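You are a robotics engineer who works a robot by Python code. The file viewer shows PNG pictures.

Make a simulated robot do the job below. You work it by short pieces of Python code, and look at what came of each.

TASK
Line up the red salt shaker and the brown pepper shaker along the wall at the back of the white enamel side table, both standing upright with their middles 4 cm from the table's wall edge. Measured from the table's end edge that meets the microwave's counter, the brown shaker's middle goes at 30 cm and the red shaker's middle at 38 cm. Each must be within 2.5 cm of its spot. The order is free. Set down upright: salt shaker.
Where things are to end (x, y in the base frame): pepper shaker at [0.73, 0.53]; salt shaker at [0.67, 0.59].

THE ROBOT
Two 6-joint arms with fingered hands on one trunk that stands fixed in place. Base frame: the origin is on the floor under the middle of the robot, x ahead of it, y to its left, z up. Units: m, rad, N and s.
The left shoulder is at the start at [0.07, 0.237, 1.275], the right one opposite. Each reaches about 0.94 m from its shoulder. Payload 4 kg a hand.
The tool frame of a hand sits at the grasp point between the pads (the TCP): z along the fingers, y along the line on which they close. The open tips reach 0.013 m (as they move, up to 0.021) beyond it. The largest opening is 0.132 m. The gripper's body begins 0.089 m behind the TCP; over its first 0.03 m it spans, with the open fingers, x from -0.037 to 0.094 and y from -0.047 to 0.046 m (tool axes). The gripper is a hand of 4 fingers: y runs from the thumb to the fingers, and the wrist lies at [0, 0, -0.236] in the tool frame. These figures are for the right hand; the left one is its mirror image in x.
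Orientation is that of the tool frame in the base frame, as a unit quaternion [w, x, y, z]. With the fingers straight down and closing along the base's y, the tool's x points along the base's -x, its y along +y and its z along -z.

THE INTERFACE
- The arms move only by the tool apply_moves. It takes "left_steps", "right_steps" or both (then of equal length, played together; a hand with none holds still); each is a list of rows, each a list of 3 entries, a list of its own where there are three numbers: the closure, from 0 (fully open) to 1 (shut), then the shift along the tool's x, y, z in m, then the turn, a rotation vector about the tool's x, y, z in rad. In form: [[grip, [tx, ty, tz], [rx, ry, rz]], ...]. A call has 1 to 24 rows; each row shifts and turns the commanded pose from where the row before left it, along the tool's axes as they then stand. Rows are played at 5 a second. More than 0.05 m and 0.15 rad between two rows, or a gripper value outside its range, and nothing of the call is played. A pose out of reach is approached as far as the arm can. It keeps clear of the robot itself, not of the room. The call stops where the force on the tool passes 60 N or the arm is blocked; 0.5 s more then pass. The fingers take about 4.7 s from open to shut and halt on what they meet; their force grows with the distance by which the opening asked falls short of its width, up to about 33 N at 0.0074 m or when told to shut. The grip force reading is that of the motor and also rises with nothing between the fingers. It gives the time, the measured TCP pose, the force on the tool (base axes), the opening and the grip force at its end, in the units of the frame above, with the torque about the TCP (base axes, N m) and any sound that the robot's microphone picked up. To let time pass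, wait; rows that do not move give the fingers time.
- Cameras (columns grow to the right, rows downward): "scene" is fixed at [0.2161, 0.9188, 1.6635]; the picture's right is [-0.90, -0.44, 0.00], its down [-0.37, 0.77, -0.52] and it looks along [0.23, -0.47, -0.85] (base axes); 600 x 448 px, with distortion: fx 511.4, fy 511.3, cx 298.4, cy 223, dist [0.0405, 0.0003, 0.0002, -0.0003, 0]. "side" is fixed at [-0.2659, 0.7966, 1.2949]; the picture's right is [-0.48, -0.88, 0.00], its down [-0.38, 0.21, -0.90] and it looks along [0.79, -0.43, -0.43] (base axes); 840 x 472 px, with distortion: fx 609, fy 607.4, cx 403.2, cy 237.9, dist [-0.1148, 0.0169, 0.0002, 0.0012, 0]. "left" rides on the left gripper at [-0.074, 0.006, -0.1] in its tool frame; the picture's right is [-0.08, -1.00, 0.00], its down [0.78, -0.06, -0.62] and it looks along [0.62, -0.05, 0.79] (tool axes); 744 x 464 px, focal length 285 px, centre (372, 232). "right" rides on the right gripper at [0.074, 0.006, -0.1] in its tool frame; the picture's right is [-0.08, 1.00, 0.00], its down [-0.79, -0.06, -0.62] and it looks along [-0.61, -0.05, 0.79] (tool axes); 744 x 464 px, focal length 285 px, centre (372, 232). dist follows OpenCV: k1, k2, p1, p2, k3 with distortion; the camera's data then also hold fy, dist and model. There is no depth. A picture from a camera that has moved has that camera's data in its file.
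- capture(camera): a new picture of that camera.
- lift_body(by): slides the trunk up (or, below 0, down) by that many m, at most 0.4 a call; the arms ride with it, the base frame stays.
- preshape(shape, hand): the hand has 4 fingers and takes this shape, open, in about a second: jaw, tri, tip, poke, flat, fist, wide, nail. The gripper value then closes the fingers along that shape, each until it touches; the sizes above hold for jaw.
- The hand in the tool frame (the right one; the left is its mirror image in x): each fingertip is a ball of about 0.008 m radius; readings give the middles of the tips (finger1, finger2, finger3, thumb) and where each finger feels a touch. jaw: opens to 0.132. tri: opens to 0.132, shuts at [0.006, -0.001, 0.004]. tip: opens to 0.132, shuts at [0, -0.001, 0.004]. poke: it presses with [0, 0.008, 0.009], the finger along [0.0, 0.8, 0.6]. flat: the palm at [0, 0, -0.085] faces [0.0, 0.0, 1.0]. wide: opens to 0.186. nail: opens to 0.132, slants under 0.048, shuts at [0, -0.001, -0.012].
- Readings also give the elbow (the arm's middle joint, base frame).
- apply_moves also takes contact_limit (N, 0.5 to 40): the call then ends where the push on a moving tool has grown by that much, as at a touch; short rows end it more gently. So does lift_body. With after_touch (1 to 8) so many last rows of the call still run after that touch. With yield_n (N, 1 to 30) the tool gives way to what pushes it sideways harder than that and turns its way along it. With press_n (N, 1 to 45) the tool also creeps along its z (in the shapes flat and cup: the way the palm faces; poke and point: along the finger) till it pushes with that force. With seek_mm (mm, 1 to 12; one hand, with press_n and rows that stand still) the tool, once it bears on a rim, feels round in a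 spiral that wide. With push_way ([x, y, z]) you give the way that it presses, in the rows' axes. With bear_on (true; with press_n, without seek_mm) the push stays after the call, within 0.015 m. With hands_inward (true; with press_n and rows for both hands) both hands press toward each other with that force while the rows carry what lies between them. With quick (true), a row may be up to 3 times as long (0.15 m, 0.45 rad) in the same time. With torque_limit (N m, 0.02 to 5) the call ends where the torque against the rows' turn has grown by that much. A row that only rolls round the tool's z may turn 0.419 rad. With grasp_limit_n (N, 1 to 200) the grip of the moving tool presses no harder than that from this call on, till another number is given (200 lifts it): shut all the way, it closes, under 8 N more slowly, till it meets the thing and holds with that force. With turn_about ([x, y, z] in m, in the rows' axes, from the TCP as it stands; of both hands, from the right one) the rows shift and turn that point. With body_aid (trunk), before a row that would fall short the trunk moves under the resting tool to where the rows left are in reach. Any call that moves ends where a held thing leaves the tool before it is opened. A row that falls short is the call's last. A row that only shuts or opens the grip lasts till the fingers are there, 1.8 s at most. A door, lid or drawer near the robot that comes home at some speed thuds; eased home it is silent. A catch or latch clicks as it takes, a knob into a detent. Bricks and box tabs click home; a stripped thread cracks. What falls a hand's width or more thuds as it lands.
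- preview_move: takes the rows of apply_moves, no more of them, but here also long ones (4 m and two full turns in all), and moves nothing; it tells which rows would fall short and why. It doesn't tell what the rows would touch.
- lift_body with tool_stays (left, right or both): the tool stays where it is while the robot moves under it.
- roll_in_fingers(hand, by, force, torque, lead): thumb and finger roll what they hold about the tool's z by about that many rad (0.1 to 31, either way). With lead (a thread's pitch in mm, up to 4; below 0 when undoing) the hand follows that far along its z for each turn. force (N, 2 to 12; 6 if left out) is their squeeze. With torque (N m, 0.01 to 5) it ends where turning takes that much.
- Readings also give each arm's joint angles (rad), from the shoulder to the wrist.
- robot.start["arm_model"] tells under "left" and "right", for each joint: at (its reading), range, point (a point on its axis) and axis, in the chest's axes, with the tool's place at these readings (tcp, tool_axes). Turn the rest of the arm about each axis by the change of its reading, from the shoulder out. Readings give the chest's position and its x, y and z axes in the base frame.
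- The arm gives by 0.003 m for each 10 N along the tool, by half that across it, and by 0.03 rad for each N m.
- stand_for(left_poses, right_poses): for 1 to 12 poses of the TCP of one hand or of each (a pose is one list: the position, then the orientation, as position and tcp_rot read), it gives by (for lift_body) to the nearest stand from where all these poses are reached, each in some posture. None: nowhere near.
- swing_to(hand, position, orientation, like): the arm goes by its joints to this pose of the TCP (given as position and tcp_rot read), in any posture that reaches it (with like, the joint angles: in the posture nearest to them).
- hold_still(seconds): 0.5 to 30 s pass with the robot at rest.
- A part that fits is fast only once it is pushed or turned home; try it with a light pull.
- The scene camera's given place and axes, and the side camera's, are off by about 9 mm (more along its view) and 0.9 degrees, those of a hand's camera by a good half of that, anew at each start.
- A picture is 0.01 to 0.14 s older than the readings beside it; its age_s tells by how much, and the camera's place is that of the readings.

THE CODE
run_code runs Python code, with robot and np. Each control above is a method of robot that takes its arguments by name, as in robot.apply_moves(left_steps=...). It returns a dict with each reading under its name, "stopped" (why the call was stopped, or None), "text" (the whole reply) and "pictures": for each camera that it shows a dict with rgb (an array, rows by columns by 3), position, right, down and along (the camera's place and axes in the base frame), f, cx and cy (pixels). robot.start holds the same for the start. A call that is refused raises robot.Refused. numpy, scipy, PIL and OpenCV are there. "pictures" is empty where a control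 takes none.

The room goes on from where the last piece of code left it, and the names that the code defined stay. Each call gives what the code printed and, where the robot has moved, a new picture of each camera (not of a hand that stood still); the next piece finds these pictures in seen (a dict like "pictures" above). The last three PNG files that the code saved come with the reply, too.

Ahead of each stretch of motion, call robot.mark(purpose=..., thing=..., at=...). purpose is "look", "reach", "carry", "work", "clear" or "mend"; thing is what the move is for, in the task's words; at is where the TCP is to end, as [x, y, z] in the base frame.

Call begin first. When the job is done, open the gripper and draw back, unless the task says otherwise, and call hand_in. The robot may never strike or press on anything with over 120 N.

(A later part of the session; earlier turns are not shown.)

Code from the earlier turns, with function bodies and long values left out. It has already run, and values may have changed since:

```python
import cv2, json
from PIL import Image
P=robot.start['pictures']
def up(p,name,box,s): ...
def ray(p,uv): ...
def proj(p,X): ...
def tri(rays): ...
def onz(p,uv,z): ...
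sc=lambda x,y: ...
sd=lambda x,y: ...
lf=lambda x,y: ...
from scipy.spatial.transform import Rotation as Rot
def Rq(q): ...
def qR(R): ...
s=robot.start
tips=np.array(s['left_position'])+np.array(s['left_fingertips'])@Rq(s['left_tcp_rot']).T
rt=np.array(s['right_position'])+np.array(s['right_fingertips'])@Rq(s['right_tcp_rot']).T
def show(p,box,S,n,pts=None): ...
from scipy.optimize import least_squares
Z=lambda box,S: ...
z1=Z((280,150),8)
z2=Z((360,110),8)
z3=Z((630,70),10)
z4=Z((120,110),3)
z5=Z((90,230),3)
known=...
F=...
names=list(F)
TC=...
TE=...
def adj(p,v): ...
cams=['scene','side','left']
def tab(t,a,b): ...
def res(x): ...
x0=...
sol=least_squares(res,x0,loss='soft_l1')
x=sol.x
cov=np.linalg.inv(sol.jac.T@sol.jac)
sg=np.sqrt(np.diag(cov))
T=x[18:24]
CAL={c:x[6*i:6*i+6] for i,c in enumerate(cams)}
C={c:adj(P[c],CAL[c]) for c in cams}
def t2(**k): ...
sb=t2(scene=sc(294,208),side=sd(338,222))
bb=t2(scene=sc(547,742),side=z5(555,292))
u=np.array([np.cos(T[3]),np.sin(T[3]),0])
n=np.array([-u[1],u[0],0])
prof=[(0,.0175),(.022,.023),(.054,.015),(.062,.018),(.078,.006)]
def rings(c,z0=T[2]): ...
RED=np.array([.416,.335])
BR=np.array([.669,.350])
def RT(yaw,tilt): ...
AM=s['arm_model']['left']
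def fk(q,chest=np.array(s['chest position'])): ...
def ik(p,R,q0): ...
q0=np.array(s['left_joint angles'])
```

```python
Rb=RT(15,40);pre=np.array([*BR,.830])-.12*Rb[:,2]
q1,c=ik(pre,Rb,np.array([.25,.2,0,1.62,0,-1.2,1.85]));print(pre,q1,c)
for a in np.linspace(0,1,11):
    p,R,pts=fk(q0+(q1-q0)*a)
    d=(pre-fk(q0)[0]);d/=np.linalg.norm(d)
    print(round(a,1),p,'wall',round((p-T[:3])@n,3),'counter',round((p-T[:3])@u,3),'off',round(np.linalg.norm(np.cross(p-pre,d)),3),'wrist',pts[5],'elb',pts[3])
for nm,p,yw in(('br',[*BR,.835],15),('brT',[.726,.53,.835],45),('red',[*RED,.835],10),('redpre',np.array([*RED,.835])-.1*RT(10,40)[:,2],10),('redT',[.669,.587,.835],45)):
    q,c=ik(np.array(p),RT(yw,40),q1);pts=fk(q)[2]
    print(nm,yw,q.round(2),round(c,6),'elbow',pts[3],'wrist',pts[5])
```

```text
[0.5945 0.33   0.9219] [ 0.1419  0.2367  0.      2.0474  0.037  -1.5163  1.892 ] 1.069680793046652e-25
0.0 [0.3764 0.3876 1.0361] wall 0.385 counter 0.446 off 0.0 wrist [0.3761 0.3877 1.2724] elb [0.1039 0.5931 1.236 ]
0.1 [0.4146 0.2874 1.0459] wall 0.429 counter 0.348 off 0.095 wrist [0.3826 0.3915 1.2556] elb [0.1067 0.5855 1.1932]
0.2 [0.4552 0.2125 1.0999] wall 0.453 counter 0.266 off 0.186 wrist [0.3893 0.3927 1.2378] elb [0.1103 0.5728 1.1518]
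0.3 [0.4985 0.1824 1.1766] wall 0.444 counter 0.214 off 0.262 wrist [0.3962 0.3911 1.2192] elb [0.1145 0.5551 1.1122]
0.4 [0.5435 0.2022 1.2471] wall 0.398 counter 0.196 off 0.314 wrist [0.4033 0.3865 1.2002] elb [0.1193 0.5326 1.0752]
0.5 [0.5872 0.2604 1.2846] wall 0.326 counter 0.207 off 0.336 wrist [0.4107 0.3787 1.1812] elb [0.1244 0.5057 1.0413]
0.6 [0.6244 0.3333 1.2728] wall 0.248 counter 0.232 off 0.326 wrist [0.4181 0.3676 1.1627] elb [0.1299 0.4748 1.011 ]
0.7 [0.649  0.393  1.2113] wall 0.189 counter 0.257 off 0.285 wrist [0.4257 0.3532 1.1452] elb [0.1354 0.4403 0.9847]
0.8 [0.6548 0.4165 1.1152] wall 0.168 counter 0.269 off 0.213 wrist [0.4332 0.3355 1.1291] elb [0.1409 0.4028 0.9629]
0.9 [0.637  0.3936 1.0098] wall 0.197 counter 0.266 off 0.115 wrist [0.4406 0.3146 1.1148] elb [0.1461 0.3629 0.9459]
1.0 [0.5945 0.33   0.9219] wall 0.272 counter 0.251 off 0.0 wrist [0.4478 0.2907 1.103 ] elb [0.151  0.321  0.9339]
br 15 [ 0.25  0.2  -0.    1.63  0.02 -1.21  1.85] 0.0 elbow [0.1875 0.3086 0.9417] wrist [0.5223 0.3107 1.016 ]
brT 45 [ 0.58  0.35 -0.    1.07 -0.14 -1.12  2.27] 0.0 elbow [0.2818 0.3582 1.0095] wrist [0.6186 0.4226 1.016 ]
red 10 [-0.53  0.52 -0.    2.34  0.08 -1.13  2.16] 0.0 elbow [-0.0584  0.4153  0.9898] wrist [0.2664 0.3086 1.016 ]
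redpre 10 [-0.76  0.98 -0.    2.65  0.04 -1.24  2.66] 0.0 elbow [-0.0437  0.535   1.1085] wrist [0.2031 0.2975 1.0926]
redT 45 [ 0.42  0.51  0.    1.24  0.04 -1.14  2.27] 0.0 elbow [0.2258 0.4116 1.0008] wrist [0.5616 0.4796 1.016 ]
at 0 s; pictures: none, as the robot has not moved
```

```python
pre=np.array([.585,.328,.975])
q1,c=ik(pre,Rb,q1);print(q1,c)
q=q0.copy();p0=fk(q0)[0]
for a in np.linspace(0,1,11):
    ql=q0+(q1-q0)*a;pt=p0+(pre-p0)*a
    def f(v):
        qq=ql.copy();qq[[0,1,3]]=v;return np.r_[fk(qq)[0]-pt,.05*(v-ql[[0,1,3]])]
    v=least_squares(f,ql[[0,1,3]]).x;qq=ql.copy();qq[[0,1,3]]=v
    p,R,pts=fk(qq);print(round(a,1),qq.round(2),p,'wrist',pts[5],'elb',pts[3],'| lin',fk(ql)[0])
```

```text
[ 0.2094  0.2631 -0.      2.145   0.0685 -1.6793  1.8993] 2.311354440522326e-18
0.0 [ 0.05  1.46  0.    2.31 -1.62  1.68 -0.83] [0.3764 0.3876 1.0361] wrist [0.3761 0.3877 1.2724] elb [0.1039 0.5931 1.236 ] | lin [0.3764 0.3876 1.0361]
0.1 [-0.08  1.65 -0.    2.22 -1.45  1.34 -0.56] [0.4004 0.3787 1.0287] wrist [0.3935 0.414  1.2623] elb [0.1041 0.5942 1.3002] | lin [0.4159 0.2826 1.0506]
0.2 [-0.24  1.85 -0.    2.15 -1.28  1.01 -0.29] [0.4276 0.3675 1.0194] wrist [0.4078 0.4258 1.2475] elb [0.1251 0.581  1.3642] | lin [0.4557 0.2047 1.1126]
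0.3 [-0.41  2.01 -0.    2.1  -1.11  0.67 -0.01] [0.4636 0.3491 1.004 ] wrist [0.4196 0.4292 1.2219] elb [0.1588 0.5619 1.4008] | lin [0.4961 0.1749 1.1985]
0.4 [-0.49  1.73 -0.    2.05 -0.95  0.34  0.26] [0.5098 0.3306 0.9819] wrist [0.3946 0.4624 1.1406] elb [0.1249 0.5908 1.3092] | lin [0.5372 0.1977 1.2771]
0.5 [-0.52  1.25 -0.    2.1  -0.78  0.    0.53] [0.53   0.3263 0.9772] wrist [0.334  0.4393 1.0456] elb [0.0412 0.5767 1.1598] | lin [0.577  0.2599 1.3201]
0.6 [-0.51  0.85 -0.    2.22 -0.61 -0.34  0.81] [0.526  0.3344 0.9877] wrist [0.294  0.3693 1.016 ] elb [-0.0177  0.5072  1.054 ] | lin [0.612  0.3355 1.3113]
0.7 [-0.4   0.47 -0.    2.32 -0.44 -0.67  1.08] [0.5266 0.3476 0.9939] wrist [0.2975 0.3048 1.0333] elb [-0.0255  0.3999  0.9683] | lin [0.6364 0.395  1.2515]
0.8 [-0.21  0.27 -0.    2.32 -0.27 -1.01  1.35] [0.5462 0.3426 0.9875] wrist [0.3355 0.2767 1.0717] elb [0.0282 0.3337 0.9304] | lin [0.6433 0.4161 1.1579]
0.9 [-0.02  0.26 -0.    2.28 -0.1  -1.34  1.63] [0.5661 0.3351 0.981 ] wrist [0.3792 0.2774 1.1136] elb [0.0958 0.3275 0.927 ] | lin [0.627  0.3908 1.0569]
1.0 [ 0.21  0.26 -0.    2.15  0.07 -1.68  1.9 ] [0.585 0.328 0.975] wrist [0.4383 0.2887 1.156 ] elb [0.1733 0.3302 0.9424] | lin [0.585 0.328 0.975]
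at 0 s; pictures: none, as the robot has not moved
```

```python
robot.mark(purpose='reach',thing='brown pepper shaker',at=[.665,.349,.836])
try:
    r=robot.swing_to(hand='left',position=pre.tolist(),orientation=[float(v) for v in qR(Rb)],like=[float(v) for v in q1])
    print(r['text'])
except robot.Refused as e: print('refused',e)
```

```text
refused it found no way there; nothing moved
at 0 s; pictures: scene, side
```

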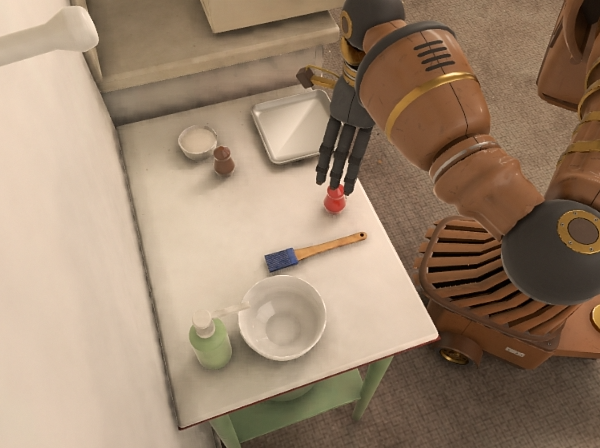

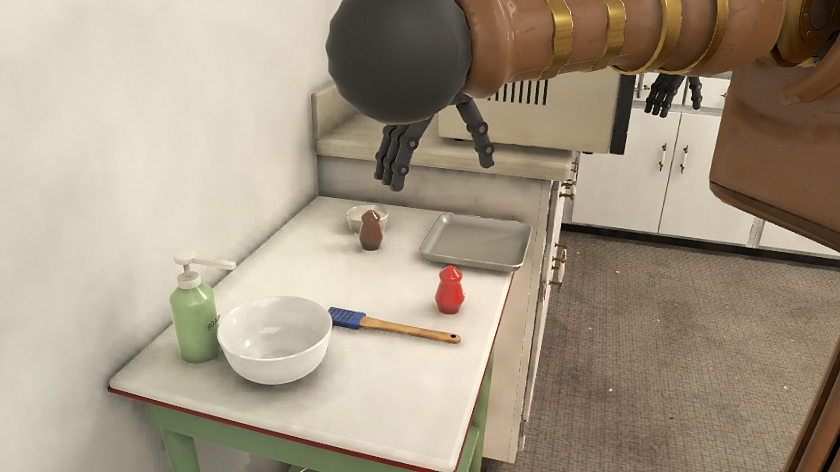

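```python
def rows_from(p,R,poses):
    out=[]
    for pp,RR,g in poses:
        out.append([float(g),(R.T@(pp-p)).tolist(),Rot.from_matrix(R.T@RR).as_rotvec().tolist()]);p,R=pp,RR
    return out
def pose(r): return np.array(r['left_position']),Rq(r['left_tcp_rot'])
pre=np.array([*BR,.830])-.10*Rb[:,2]
q1,c=ik(pre,Rb,q1)
N=22;idx=[0,1,3,4,5,6]
lo=np.array(AM['range'])[:,0]+.12;hi=np.array(AM['range'])[:,1]-.12
def path(v):
    a=np.linspace(0,1,N+1)[:,None];Q=q0+(q1-q0)*a
    for k in range(4): Q[:,idx]+=np.sin((k+1)*np.pi*a)*v[6*k:6*k+6]
    return Q
def cost(v):
    Q=path(v);K=[fk(q) for q in Q];p=np.array([k[0] for k in K])
    rot=np.array([Rot.from_matrix(K[i][1].T@K[i+1][1]).as_rotvec() for i in range(N)])
    zmin=np.minimum(.98,pre[2]+.012*np.arange(N,-1,-1))
    return np.r_[(np.diff(Q,axis=0)*[1.3,1.3,0,1,.7,.7,.5]).ravel(),7*np.diff(p,axis=0).ravel(),rot.ravel(),
       5*np.maximum(0,Q-hi)[:,idx].ravel(),5*np.maximum(0,lo-Q)[:,idx].ravel(),20*np.maximum(0,zmin-p[:,2])]
o=least_squares(cost,np.zeros(24),max_nfev=25)
Q=path(o.x);poses=[(fk(q)[0],fk(q)[1],.42*min(1,(i+1)/18)) for i,q in enumerate(Q[1:])]
rows=rows_from(*pose(s),poses)
for q,rw in zip(Q[1:],rows):
    p,R,pts=fk(q);print(q.round(2),p.round(3),'wr',pts[5].round(2),'el',pts[3].round(2),round(np.linalg.norm(rw[1]),3),round(np.linalg.norm(rw[2]),3))
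pv=robot.preview_move(left_steps=rows);print({k:v for k,v in pv.items() if k!='pictures'})
```

```text
[ 0.03  1.43  0.    2.2  -1.51  1.62 -0.71] [0.386 0.379 1.027] wr [0.4  0.42 1.26] el [0.1  0.59 1.23] 0.016 0.281
[ 0.02  1.4   0.    2.1  -1.39  1.56 -0.58] [0.399 0.37  1.021] wr [0.41 0.45 1.24] el [0.1  0.59 1.21] 0.016 0.284
[-0.    1.37  0.    2.01 -1.28  1.49 -0.45] [0.413 0.361 1.017] wr [0.42 0.47 1.22] el [0.1  0.59 1.2 ] 0.017 0.284
[-0.03  1.33  0.    1.92 -1.17  1.42 -0.33] [0.428 0.352 1.015] wr [0.43 0.5  1.2 ] el [0.1  0.58 1.19] 0.018 0.283
[-0.06  1.29  0.    1.86 -1.06  1.34 -0.21] [0.444 0.344 1.012] wr [0.43 0.52 1.17] el [0.1  0.58 1.17] 0.018 0.282
[-0.09  1.24  0.    1.8  -0.96  1.26 -0.08] [0.46  0.336 1.01 ] wr [0.43 0.53 1.14] el [0.09 0.58 1.16] 0.018 0.281
[-0.13  1.19  0.    1.76 -0.86  1.17  0.04] [0.476 0.33  1.007] wr [0.42 0.54 1.11] el [0.08 0.57 1.14] 0.018 0.282
[-0.16  1.13  0.    1.74 -0.76  1.07  0.15] [0.492 0.325 1.003] wr [0.42 0.54 1.07] el [0.08 0.56 1.12] 0.017 0.283
[-0.2   1.07  0.    1.73 -0.66  0.95  0.27] [0.508 0.322 0.999] wr [0.4  0.53 1.04] el [0.07 0.55 1.1 ] 0.016 0.284
[-0.24  1.01  0.    1.74 -0.57  0.82  0.38] [0.524 0.321 0.995] wr [0.39 0.52 1.01] el [0.06 0.54 1.08] 0.016 0.285
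[-0.27  0.94  0.    1.77 -0.48  0.68  0.49] [0.539 0.322 0.992] wr [0.38 0.5  0.99] el [0.04 0.53 1.06] 0.016 0.286
[-0.29  0.86  0.    1.81 -0.4   0.52  0.6 ] [0.553 0.324 0.989] wr [0.37 0.47 0.98] el [0.03 0.51 1.04] 0.015 0.285
[-0.3   0.78  0.    1.86 -0.33  0.35  0.7 ] [0.566 0.327 0.986] wr [0.36 0.44 0.97] el [0.02 0.49 1.02] 0.014 0.283
[-0.3   0.7   0.    1.92 -0.26  0.16  0.8 ] [0.577 0.33  0.984] wr [0.36 0.41 0.97] el [0.02 0.47 1.  ] 0.012 0.28
[-0.29  0.62  0.    1.98 -0.2  -0.04  0.9 ] [0.586 0.334 0.982] wr [0.35 0.38 0.98] el [0.02 0.44 0.99] 0.01 0.276
[-0.26  0.54  0.    2.03 -0.15 -0.24  1.01] [0.593 0.338 0.978] wr [0.36 0.36 0.99] el [0.02 0.42 0.97] 0.009 0.272
[-0.22  0.46  0.    2.07 -0.11 -0.45  1.13] [0.599 0.341 0.971] wr [0.37 0.34 1.01] el [0.03 0.4  0.95] 0.009 0.27
[-0.16  0.4   0.    2.09 -0.07 -0.66  1.25] [0.603 0.343 0.96 ] wr [0.38 0.32 1.02] el [0.05 0.38 0.94] 0.012 0.268
[-0.1   0.35  0.    2.09 -0.04 -0.87  1.4 ] [0.607 0.344 0.947] wr [0.39 0.31 1.04] el [0.07 0.36 0.94] 0.014 0.268
[-0.02  0.3   0.    2.07 -0.01 -1.07  1.55] [0.609 0.343 0.931] wr [0.41 0.3  1.06] el [0.1  0.34 0.93] 0.015 0.269
[ 0.07  0.26  0.    2.03  0.01 -1.27  1.72] [0.61  0.34  0.917] wr [0.44 0.3  1.07] el [0.12 0.33 0.93] 0.015 0.269
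[ 0.15  0.23  0.    1.98  0.03 -1.46  1.89] [0.607 0.333 0.907] wr [0.46 0.29 1.09] el [0.15 0.32 0.93] 0.013 0.266
{'stopped': None, 'text': 'every row is in reach\nleft fingertips at the last pose, as now bent (base frame): [[0.607, 0.41, 0.917], [0.59, 0.405, 0.902], [0.573, 0.401, 0.887], [0.628, 0.26, 0.903]]', 'every row is in reach': '', 'left fingertips at the last pose, as now bent (base frame)': [[0.607, 0.41, 0.917], [0.59, 0.405, 0.902], [0.573, 0.401, 0.887], [0.628, 0.26, 0.903]]}
at 0 s; pictures: scene, side
```

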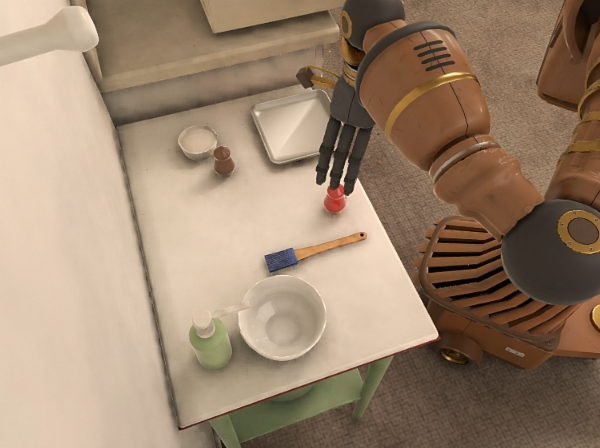

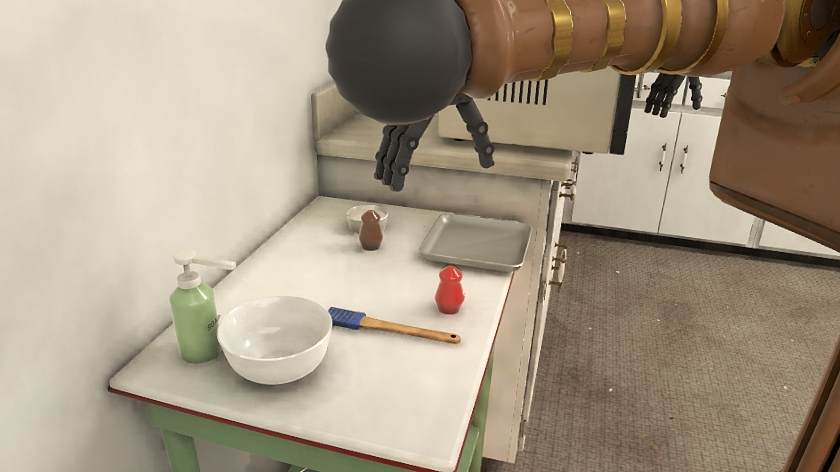

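```python
from scipy.optimize import brentq
qs=np.array([.4,.5,0,1.3,-2.7,1.1,-1.4])
for nm,p in(('brT',[.724,.528,.832]),('redT',[.667,.585,.832]),('br',[*BR,.832]),('red',[*RED,.832])):
  for dz in(0,.15,-.08):
    out=[]
    for tl in(30,40,50,60):
        def g(yw): return ik(np.array(p)+[0,0,dz],RT(yw,tl),qs)[0][4]+2.80
        try: out.append((tl,round(brentq(g,-40,50,xtol=.1),1)))
        except Exception as e: out.append((tl,None))
    print(nm,'trunk',-dz,out)
show(P['scene'],(100,110,200,320),5,'a.png')
show(P['side'],(90,320,200,420),8,'b.png')
```

```text
brT trunk 0 [(30, 17.7), (40, 17.5), (50, 15.8), (60, 13.8)]
brT trunk -0.15 [(30, 20.4), (40, 20.7), (50, 18.8), (60, 15.7)]
brT trunk 0.08 [(30, 16.7), (40, 17.0), (50, 16.1), (60, 15.4)]
redT trunk 0 [(30, 31.3), (40, 27.1), (50, 22.4), (60, 17.7)]
redT trunk -0.15 [(30, 36.9), (40, 33.6), (50, 28.8), (60, 22.1)]
redT trunk 0.08 [(30, 28.2), (40, 24.9), (50, 21.5), (60, 18.7)]
br trunk 0 [(30, -3.9), (40, -2.2), (50, -1.7), (60, -1.6)]
br trunk -0.15 [(30, 0.5), (40, 1.6), (50, 1.0), (60, -0.6)]
br trunk 0.08 [(30, -5.5), (40, -2.8), (50, -1.3), (60, 0.1)]
red trunk 0 [(30, 3.6), (40, -7.4), (50, -22.6), (60, -26.4)]
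red trunk -0.15 [(30, 24.0), (40, 14.6), (50, -30.0), (60, -38.9)]
red trunk 0.08 [(30, -2.8), (40, -7.0), (50, -9.7), (60, -9.8)]
at 0 s; pictures: a.png, b.png
```

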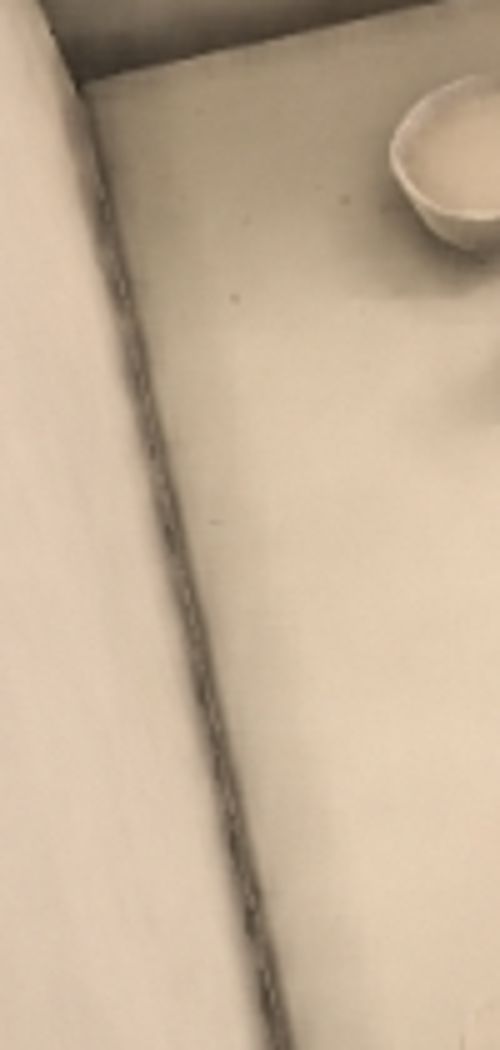

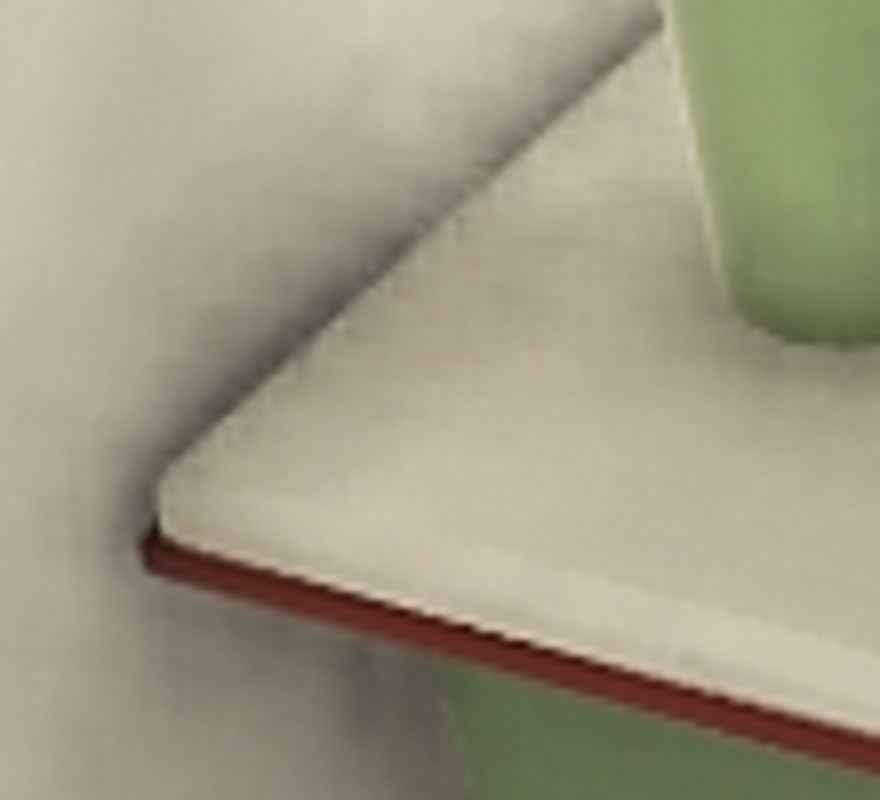

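```python
from scipy.interpolate import BSpline
def curve(ctrl,R0,R1,g0,g1,N,rs=(0,1),gs=(0,1)):
    ctrl=np.array(ctrl,float);k=min(2,len(ctrl)-1)
    kn=np.r_[[0]*k,np.linspace(0,1,len(ctrl)-k+1),[1]*k]
    d=BSpline(kn,ctrl,k)(np.linspace(0,1,400));L=np.r_[0,np.cumsum(np.linalg.norm(np.diff(d,axis=0),axis=1))];L/=L[-1]
    rv=Rot.from_matrix(R0.T@R1).as_rotvec();out=[]
    for t in np.arange(1,N+1)/N:
        a=.3*t+.7*(3*t*t-2*t**3)
        b=np.clip((a-rs[0])/(rs[1]-rs[0]),0,1);c=np.clip((t-gs[0])/(gs[1]-gs[0]),0,1)
        out.append((np.array([np.interp(a,L,d[:,i]) for i in range(3)]),R0@Rot.from_rotvec(rv*b).as_matrix(),g0+(g1-g0)*c))
    return out
def check(r,poses,verbose=True):
    q=np.array(r['left_joint angles']);rg=np.array(AM['range']);m=9
    dz=np.array(r['chest position'])-np.array(s['chest position'])
    for p,R,g in poses:
        q,c=ik(p-dz,R,q);m=min(m,np.minimum(q-rg[:,0],rg[:,1]-q)[idx].min())
        if verbose: pts=fk(q)[2];print(p.round(3),q.round(2),'el',pts[3].round(2),'wr',pts[5].round(2))
    rows=rows_from(*pose(r),poses)
    t=robot.preview_move(left_steps=rows)['text'].split('\n')[0];print('margin',round(m,3),t)
    return rows,(m>.02 and t.startswith('every row'))
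Rb=RT(-6,40);G=np.array([*BR,.830]);pre=G-.075*Rb[:,2]
p,R=pose(s)
rows,ok=check(s,curve([p,pre-.07*Rb[:,2]+[0,.003,.01],pre],R,Rb,0,.45,13))
if ok:
    robot.mark(purpose='reach',thing='brown pepper shaker',at=[.665,.350,.835])
    r=robot.apply_moves(left_steps=rows);print(r['text'])
```

```text
[0.386 0.386 1.032] [ 0.1   1.33 -0.    2.3  -1.7   1.78 -0.85] el [0.11 0.59 1.19] wr [0.38 0.39 1.27]
[0.4   0.385 1.026] [ 0.14  1.22 -0.    2.28 -1.79  1.85 -0.88] el [0.12 0.57 1.16] wr [0.39 0.39 1.26]
[0.42  0.382 1.017] [ 0.16  1.11 -0.    2.26 -1.9   1.89 -0.94] el [0.13 0.56 1.12] wr [0.39 0.38 1.25]
[0.442 0.379 1.007] [ 0.18  1.   -0.    2.24 -2.02  1.9  -1.01] el [0.14 0.54 1.09] wr [0.4  0.38 1.24]
[0.467 0.376 0.995] [ 0.18  0.91  0.    2.2  -2.15  1.88 -1.08] el [0.14 0.52 1.06] wr [0.41 0.38 1.22]
[0.494 0.373 0.981] [ 0.18  0.82  0.    2.17 -2.26  1.84 -1.17] el [0.15 0.5  1.04] wr [0.42 0.38 1.21]
[0.52  0.369 0.967] [ 0.18  0.74 -0.    2.12 -2.37  1.77 -1.25] el [0.15 0.48 1.02] wr [0.43 0.38 1.19]
[0.545 0.366 0.952] [ 0.17  0.67 -0.    2.07 -2.46  1.68 -1.32] el [0.15 0.46 1.  ] wr [0.44 0.37 1.16]
[0.568 0.363 0.936] [ 0.17  0.61  0.    2.02 -2.53  1.58 -1.38] el [0.15 0.44 0.99] wr [0.45 0.37 1.14]
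[0.588 0.36  0.921] [ 0.16  0.56 -0.    1.97 -2.58  1.48 -1.44] el [0.15 0.43 0.98] wr [0.46 0.37 1.12]
[0.604 0.358 0.907] [ 0.15  0.52 -0.    1.92 -2.62  1.39 -1.48] el [0.15 0.42 0.97] wr [0.46 0.37 1.1 ]
[0.615 0.356 0.895] [ 0.14  0.49 -0.    1.88 -2.64  1.31 -1.51] el [0.15 0.41 0.97] wr [0.47 0.37 1.08]
[0.621 0.355 0.887] [ 0.14  0.48 -0.    1.86 -2.65  1.26 -1.53] el [0.15 0.4  0.96] wr [0.47 0.37 1.07]
margin 0.104 every row is in reach
time: 3.1
left_position: [0.6189, 0.3525, 0.8846]
left_tcp_rot: [0.339, 0.05, 0.939, -0.017]
left_wrist_force: [0.2, 0.6, 0.0]
left_wrist_torque: [-0.04, 0.03, 0.02]
left_finger_gap: 0.076
left_grasp_force: 0.0
left_shape: jaw
left_fingertips: [[-0.0233, 0.0454, 0.0052], [-0.0001, 0.0459, 0.0055], [0.0228, 0.0451, 0.0049], [0.0002, -0.0476, 0.004]]
left_joint angles: [0.138, 0.473, 0.0, 1.859, -2.655, 1.271, -1.538]
left_elbow: [0.1466, 0.3998, 0.961]
right_position: [0.6597, -0.452, 0.9725]
right_tcp_rot: [-0.001, 0.0, 1.0, 0.0]
right_wrist_force: [-0.1, 0.3, 0.4]
right_wrist_torque: [0.0, 0.0, 0.02]
right_finger_gap: 0.1318
right_grasp_force: 0.1
right_shape: jaw
right_fingertips: [[0.023, 0.0743, 0.0055], [0.0006, 0.0744, 0.0045], [-0.0226, 0.0738, 0.0047], [-0.0002, -0.0748, 0.0039]]
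right_joint angles: [0.894, 0.407, 0.0, 1.084, 0.276, -2.005, -1.777]
right_elbow: [0.3458, -0.3776, 1.095]
left joints allow a turn about the tool's z of: [1.396, -4.538]
trunk travel left (down, up): [-0.757, 0.183]
chest position: [0.0011, 0.0002, 1.274]
chest axes: [[1.0, 0.0, -0.0004], [0.0, 1.0, 0.0], [0.0004, 0.0, 1.0]]
at 3 s; pictures: scene, left, side
```

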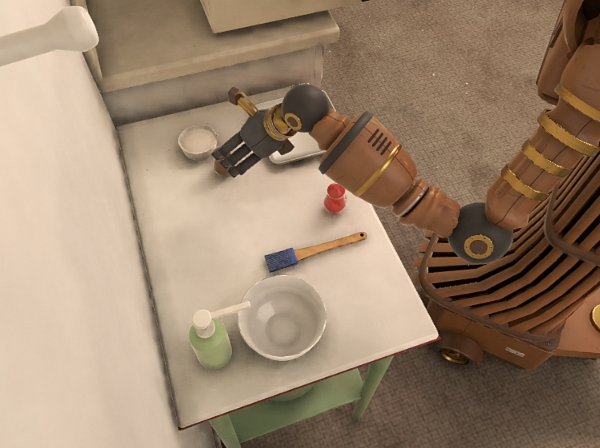

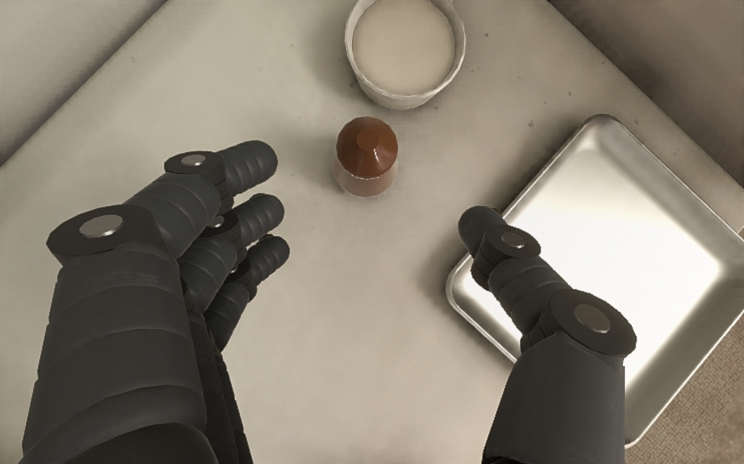

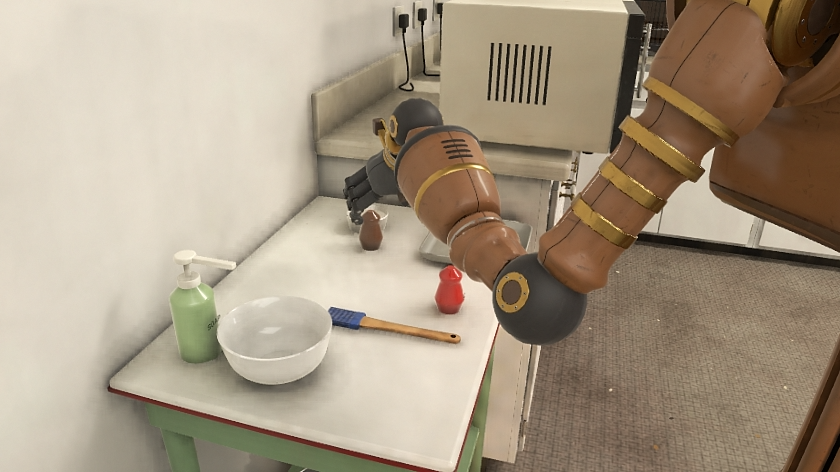

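```python
P1=dict(seen);r1=r
L=adj(P1['left'],CAL['left'])
p,R=pose(r);tips1=p+np.array(r['left_fingertips'])@R.T
show(L,(230,100,530,300),5,'a.png',np.vstack([rings(BR),tips1]))
show(L,(320,100,420,210),10,'b.png')
show(L,(0,0,744,240),2,'c.png',np.array([tab(T,a,0) for a in np.arange(0,.5,.02)]+[tab(T,0,b) for b in np.arange(0,.48,.02)]))
```

```text
at 3 s; pictures: a.png, b.png, c.png
```

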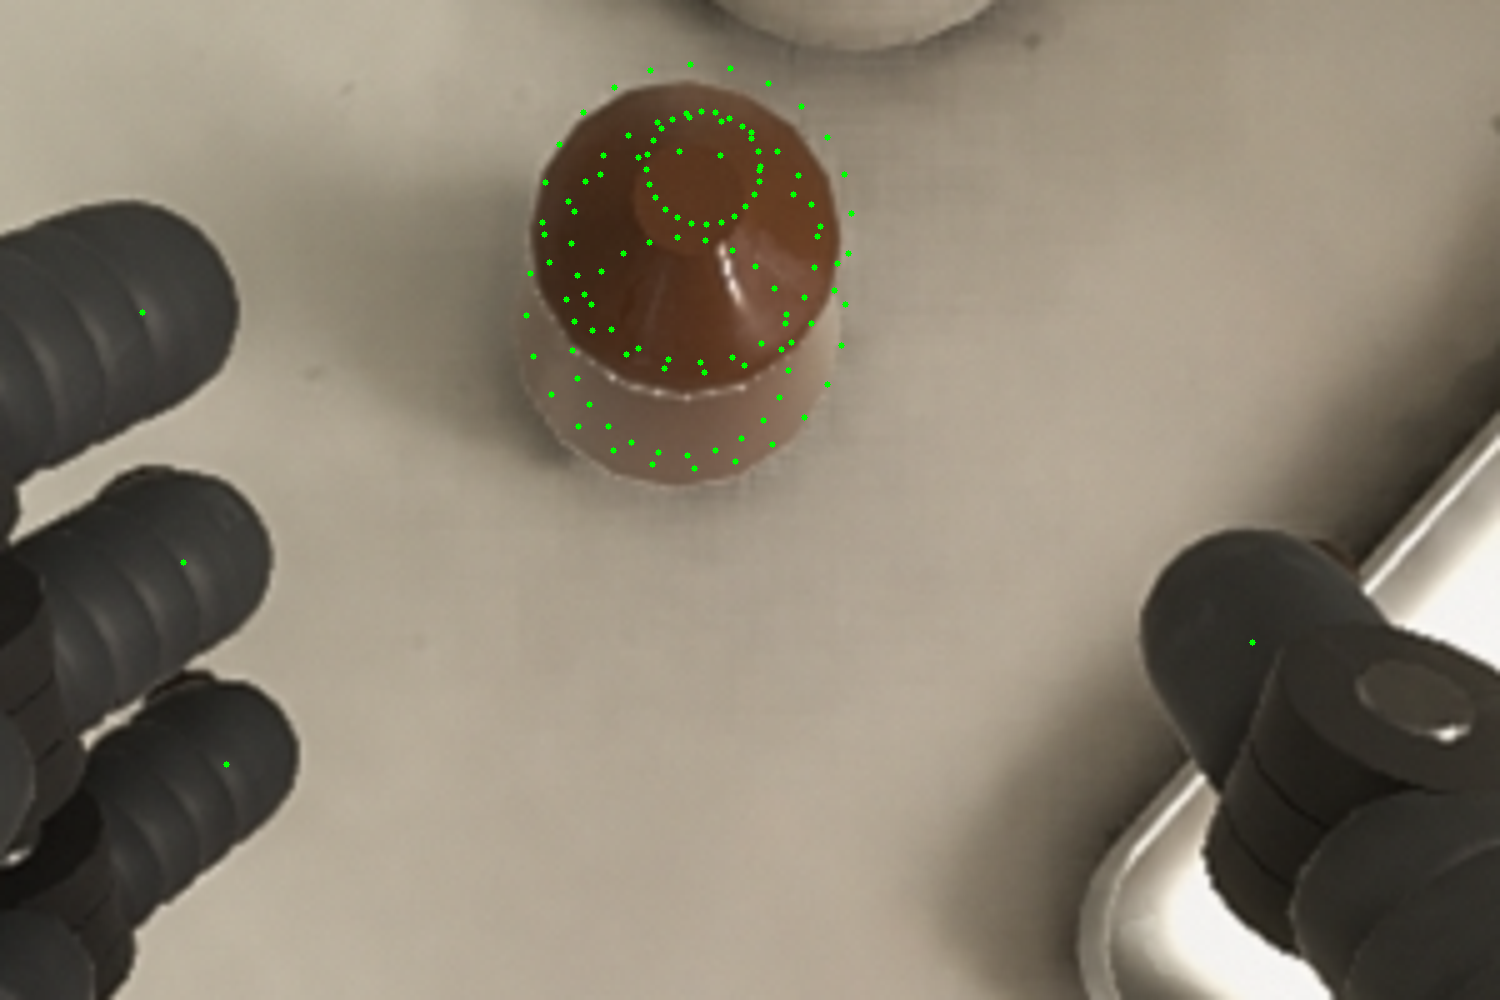

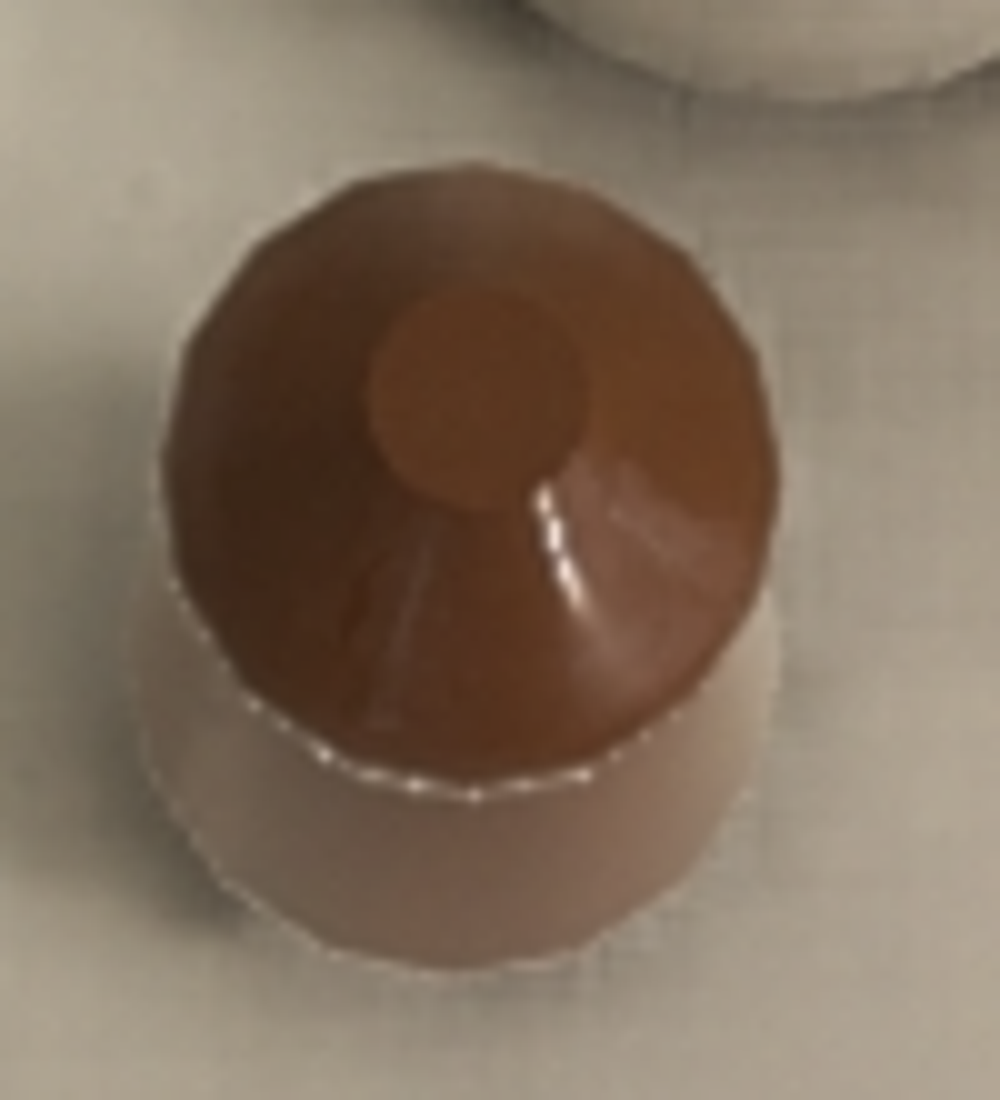

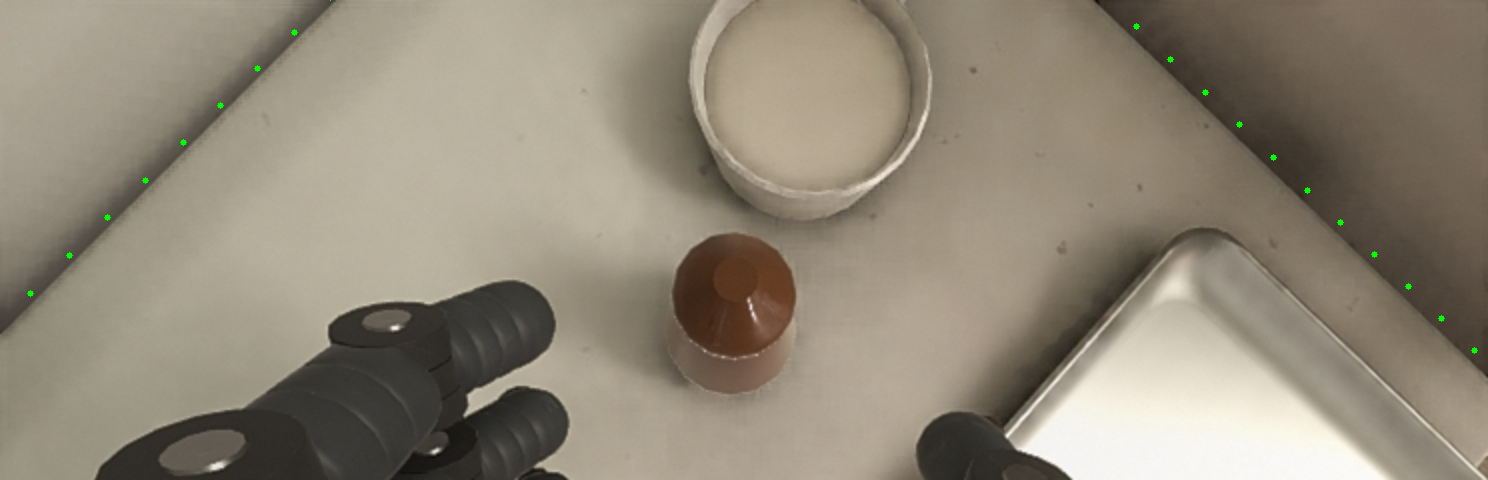

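```python
zb=Z((320,100),10)
print(tri([ray(L,zb(479,400)),ray(C['side'],sd(355,205)),ray(C['scene'],sc(366,236))]))
c1=onz(L,zb(479,400),.8565);c2=onz(L,zb(471,476),.841);print(c1,c2)
for uv in[(169,0),(0,166)]: e=onz(L,uv,T[2]);print('wall edge',e,(e-T[:3])@n)
for uv in[(547,0),(743,189)]: e=onz(L,uv,T[2]);print('end edge',e,(e-T[:3])@u)
BR=(c1[:2]+c2[:2])/2
PIN=np.array([0,-.001,.0045]);ZN=.8315
Gb=np.array([*BR,ZN])-Rb@PIN
rows,ok=check(r,curve([p,Gb],R,Rb,.45,.56,6),False)
if ok:
    robot.mark(purpose='reach',thing='brown pepper shaker',at=Gb.tolist())
    rows+=[[.795,[0,0,0],[0,0,0]]]
    r=robot.apply_moves(left_steps=rows,grasp_limit_n=10);print(Gb);print(r['text'])
```

```text
(array([0.6659, 0.3513, 0.857 ]), [0.0006, 0.0005, 0.0009])
[0.6656 0.3517 0.8565] [0.6665 0.3516 0.841 ]
wall edge [0.8064 0.4975 0.7783] 0.003347901086794433
wall edge [0.6806 0.6244 0.7783] 0.0024588036381721448
end edge [0.805  0.1925 0.7783] 0.004602160766409609
end edge [0.6405 0.0288 0.7783] 0.005396726099462638
margin 0.148 every row is in reach
[0.6633 0.3529 0.8349]
time: 6.0
left_position: [0.6641, 0.3546, 0.837]
left_tcp_rot: [0.344, 0.05, 0.938, -0.019]
left_wrist_force: [0.2, -0.5, 0.6]
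left_wrist_torque: [0.03, 0.0, 0.0]
left_finger_gap: 0.0293
left_grasp_force: 10.6
left_shape: jaw
left_fingertips: [[-0.0222, 0.0166, 0.0046], [0.0, 0.0238, 0.0053], [0.0227, 0.0213, 0.0029], [0.0005, -0.0225, 0.0031]]
left_touch: [-, [-0.0015, 0.019, 0.0055], [0.021, 0.0163, 0.0088], [-0.0001, -0.0151, 0.0032]]
left_joint angles: [0.223, 0.367, 0.0, 1.618, -2.707, 1.14, -1.665]
left_elbow: [0.1744, 0.3651, 0.956]
right_position: [0.6598, -0.4518, 0.9723]
right_tcp_rot: [-0.001, 0.0, 1.0, 0.0]
right_wrist_force: [-1.3, 0.9, -0.9]
right_wrist_torque: [-0.02, 0.0, -0.01]
right_finger_gap: 0.1318
right_grasp_force: 0.0
right_shape: jaw
right_fingertips: [[0.023, 0.0743, 0.0055], [0.0006, 0.0744, 0.0045], [-0.0226, 0.0738, 0.0047], [-0.0002, -0.0748, 0.0039]]
right_joint angles: [0.895, 0.407, 0.0, 1.084, 0.276, -2.005, -1.777]
right_elbow: [0.3458, -0.3776, 1.095]
left joints allow a turn about the tool's z of: [1.222, -4.538]
trunk travel left (down, up): [-0.757, 0.183]
chest position: [0.001, 0.0002, 1.274]
chest axes: [[1.0, 0.0, -0.0003], [0.0, 1.0, 0.0], [0.0003, 0.0, 1.0]]
at 6 s; pictures: scene, left, side
```

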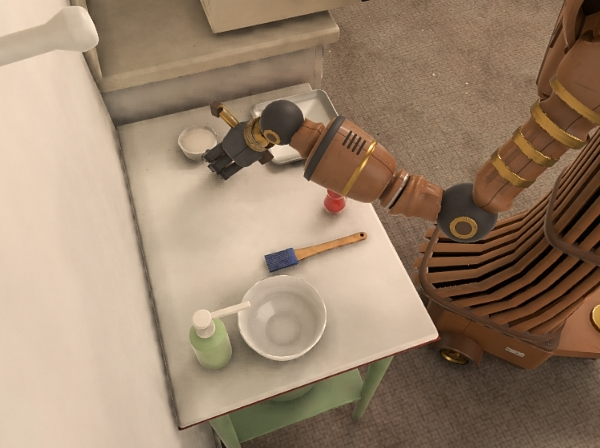

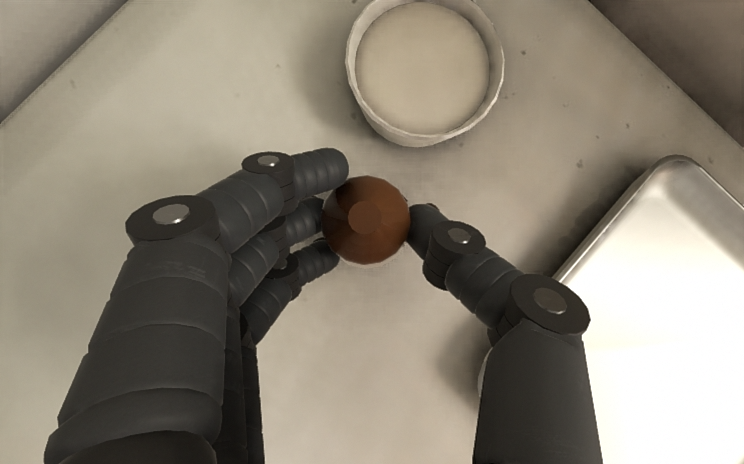

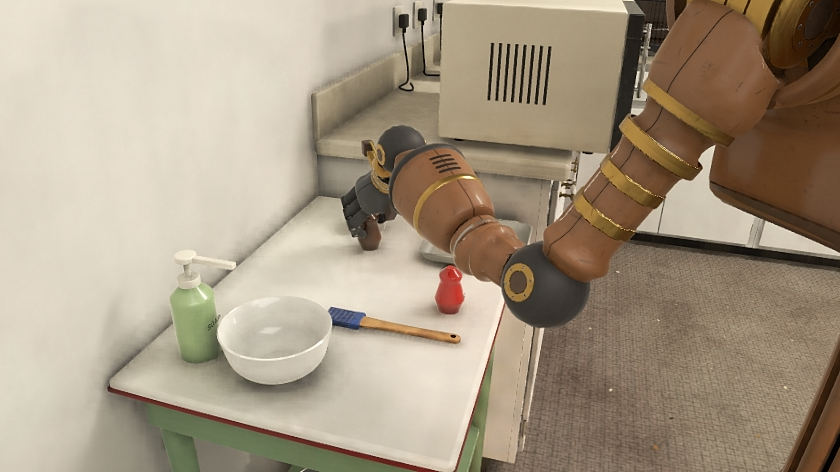

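```python
def play(p,R,rows):
    for g,t,w in rows: p=p+R@np.array(t);R=R@Rot.from_rotvec(w).as_matrix()
    return p,R
cmd=play(pre,Rb,rows);print(cmd[0],qR(cmd[1]))
P2=dict(seen);r2=r;L=adj(P2['left'],CAL['left'])
show(L,(300,150,440,290),7,'a.png',rings(BR)[72:])
show(adj(P2['side'],CAL['side']),(335,195,405,260),14,'b.png',rings(BR)[:48])
show(C['side'],(335,195,405,260),14,'c.png',rings(BR)[:48])
```

```text
[0.6657 0.3554 0.838 ] [np.float64(0.34400352253317745), np.float64(0.04834478606749396), np.float64(0.9375345909775471), np.float64(-0.018794915946008548)]
at 6 s; pictures: a.png, b.png, c.png
```

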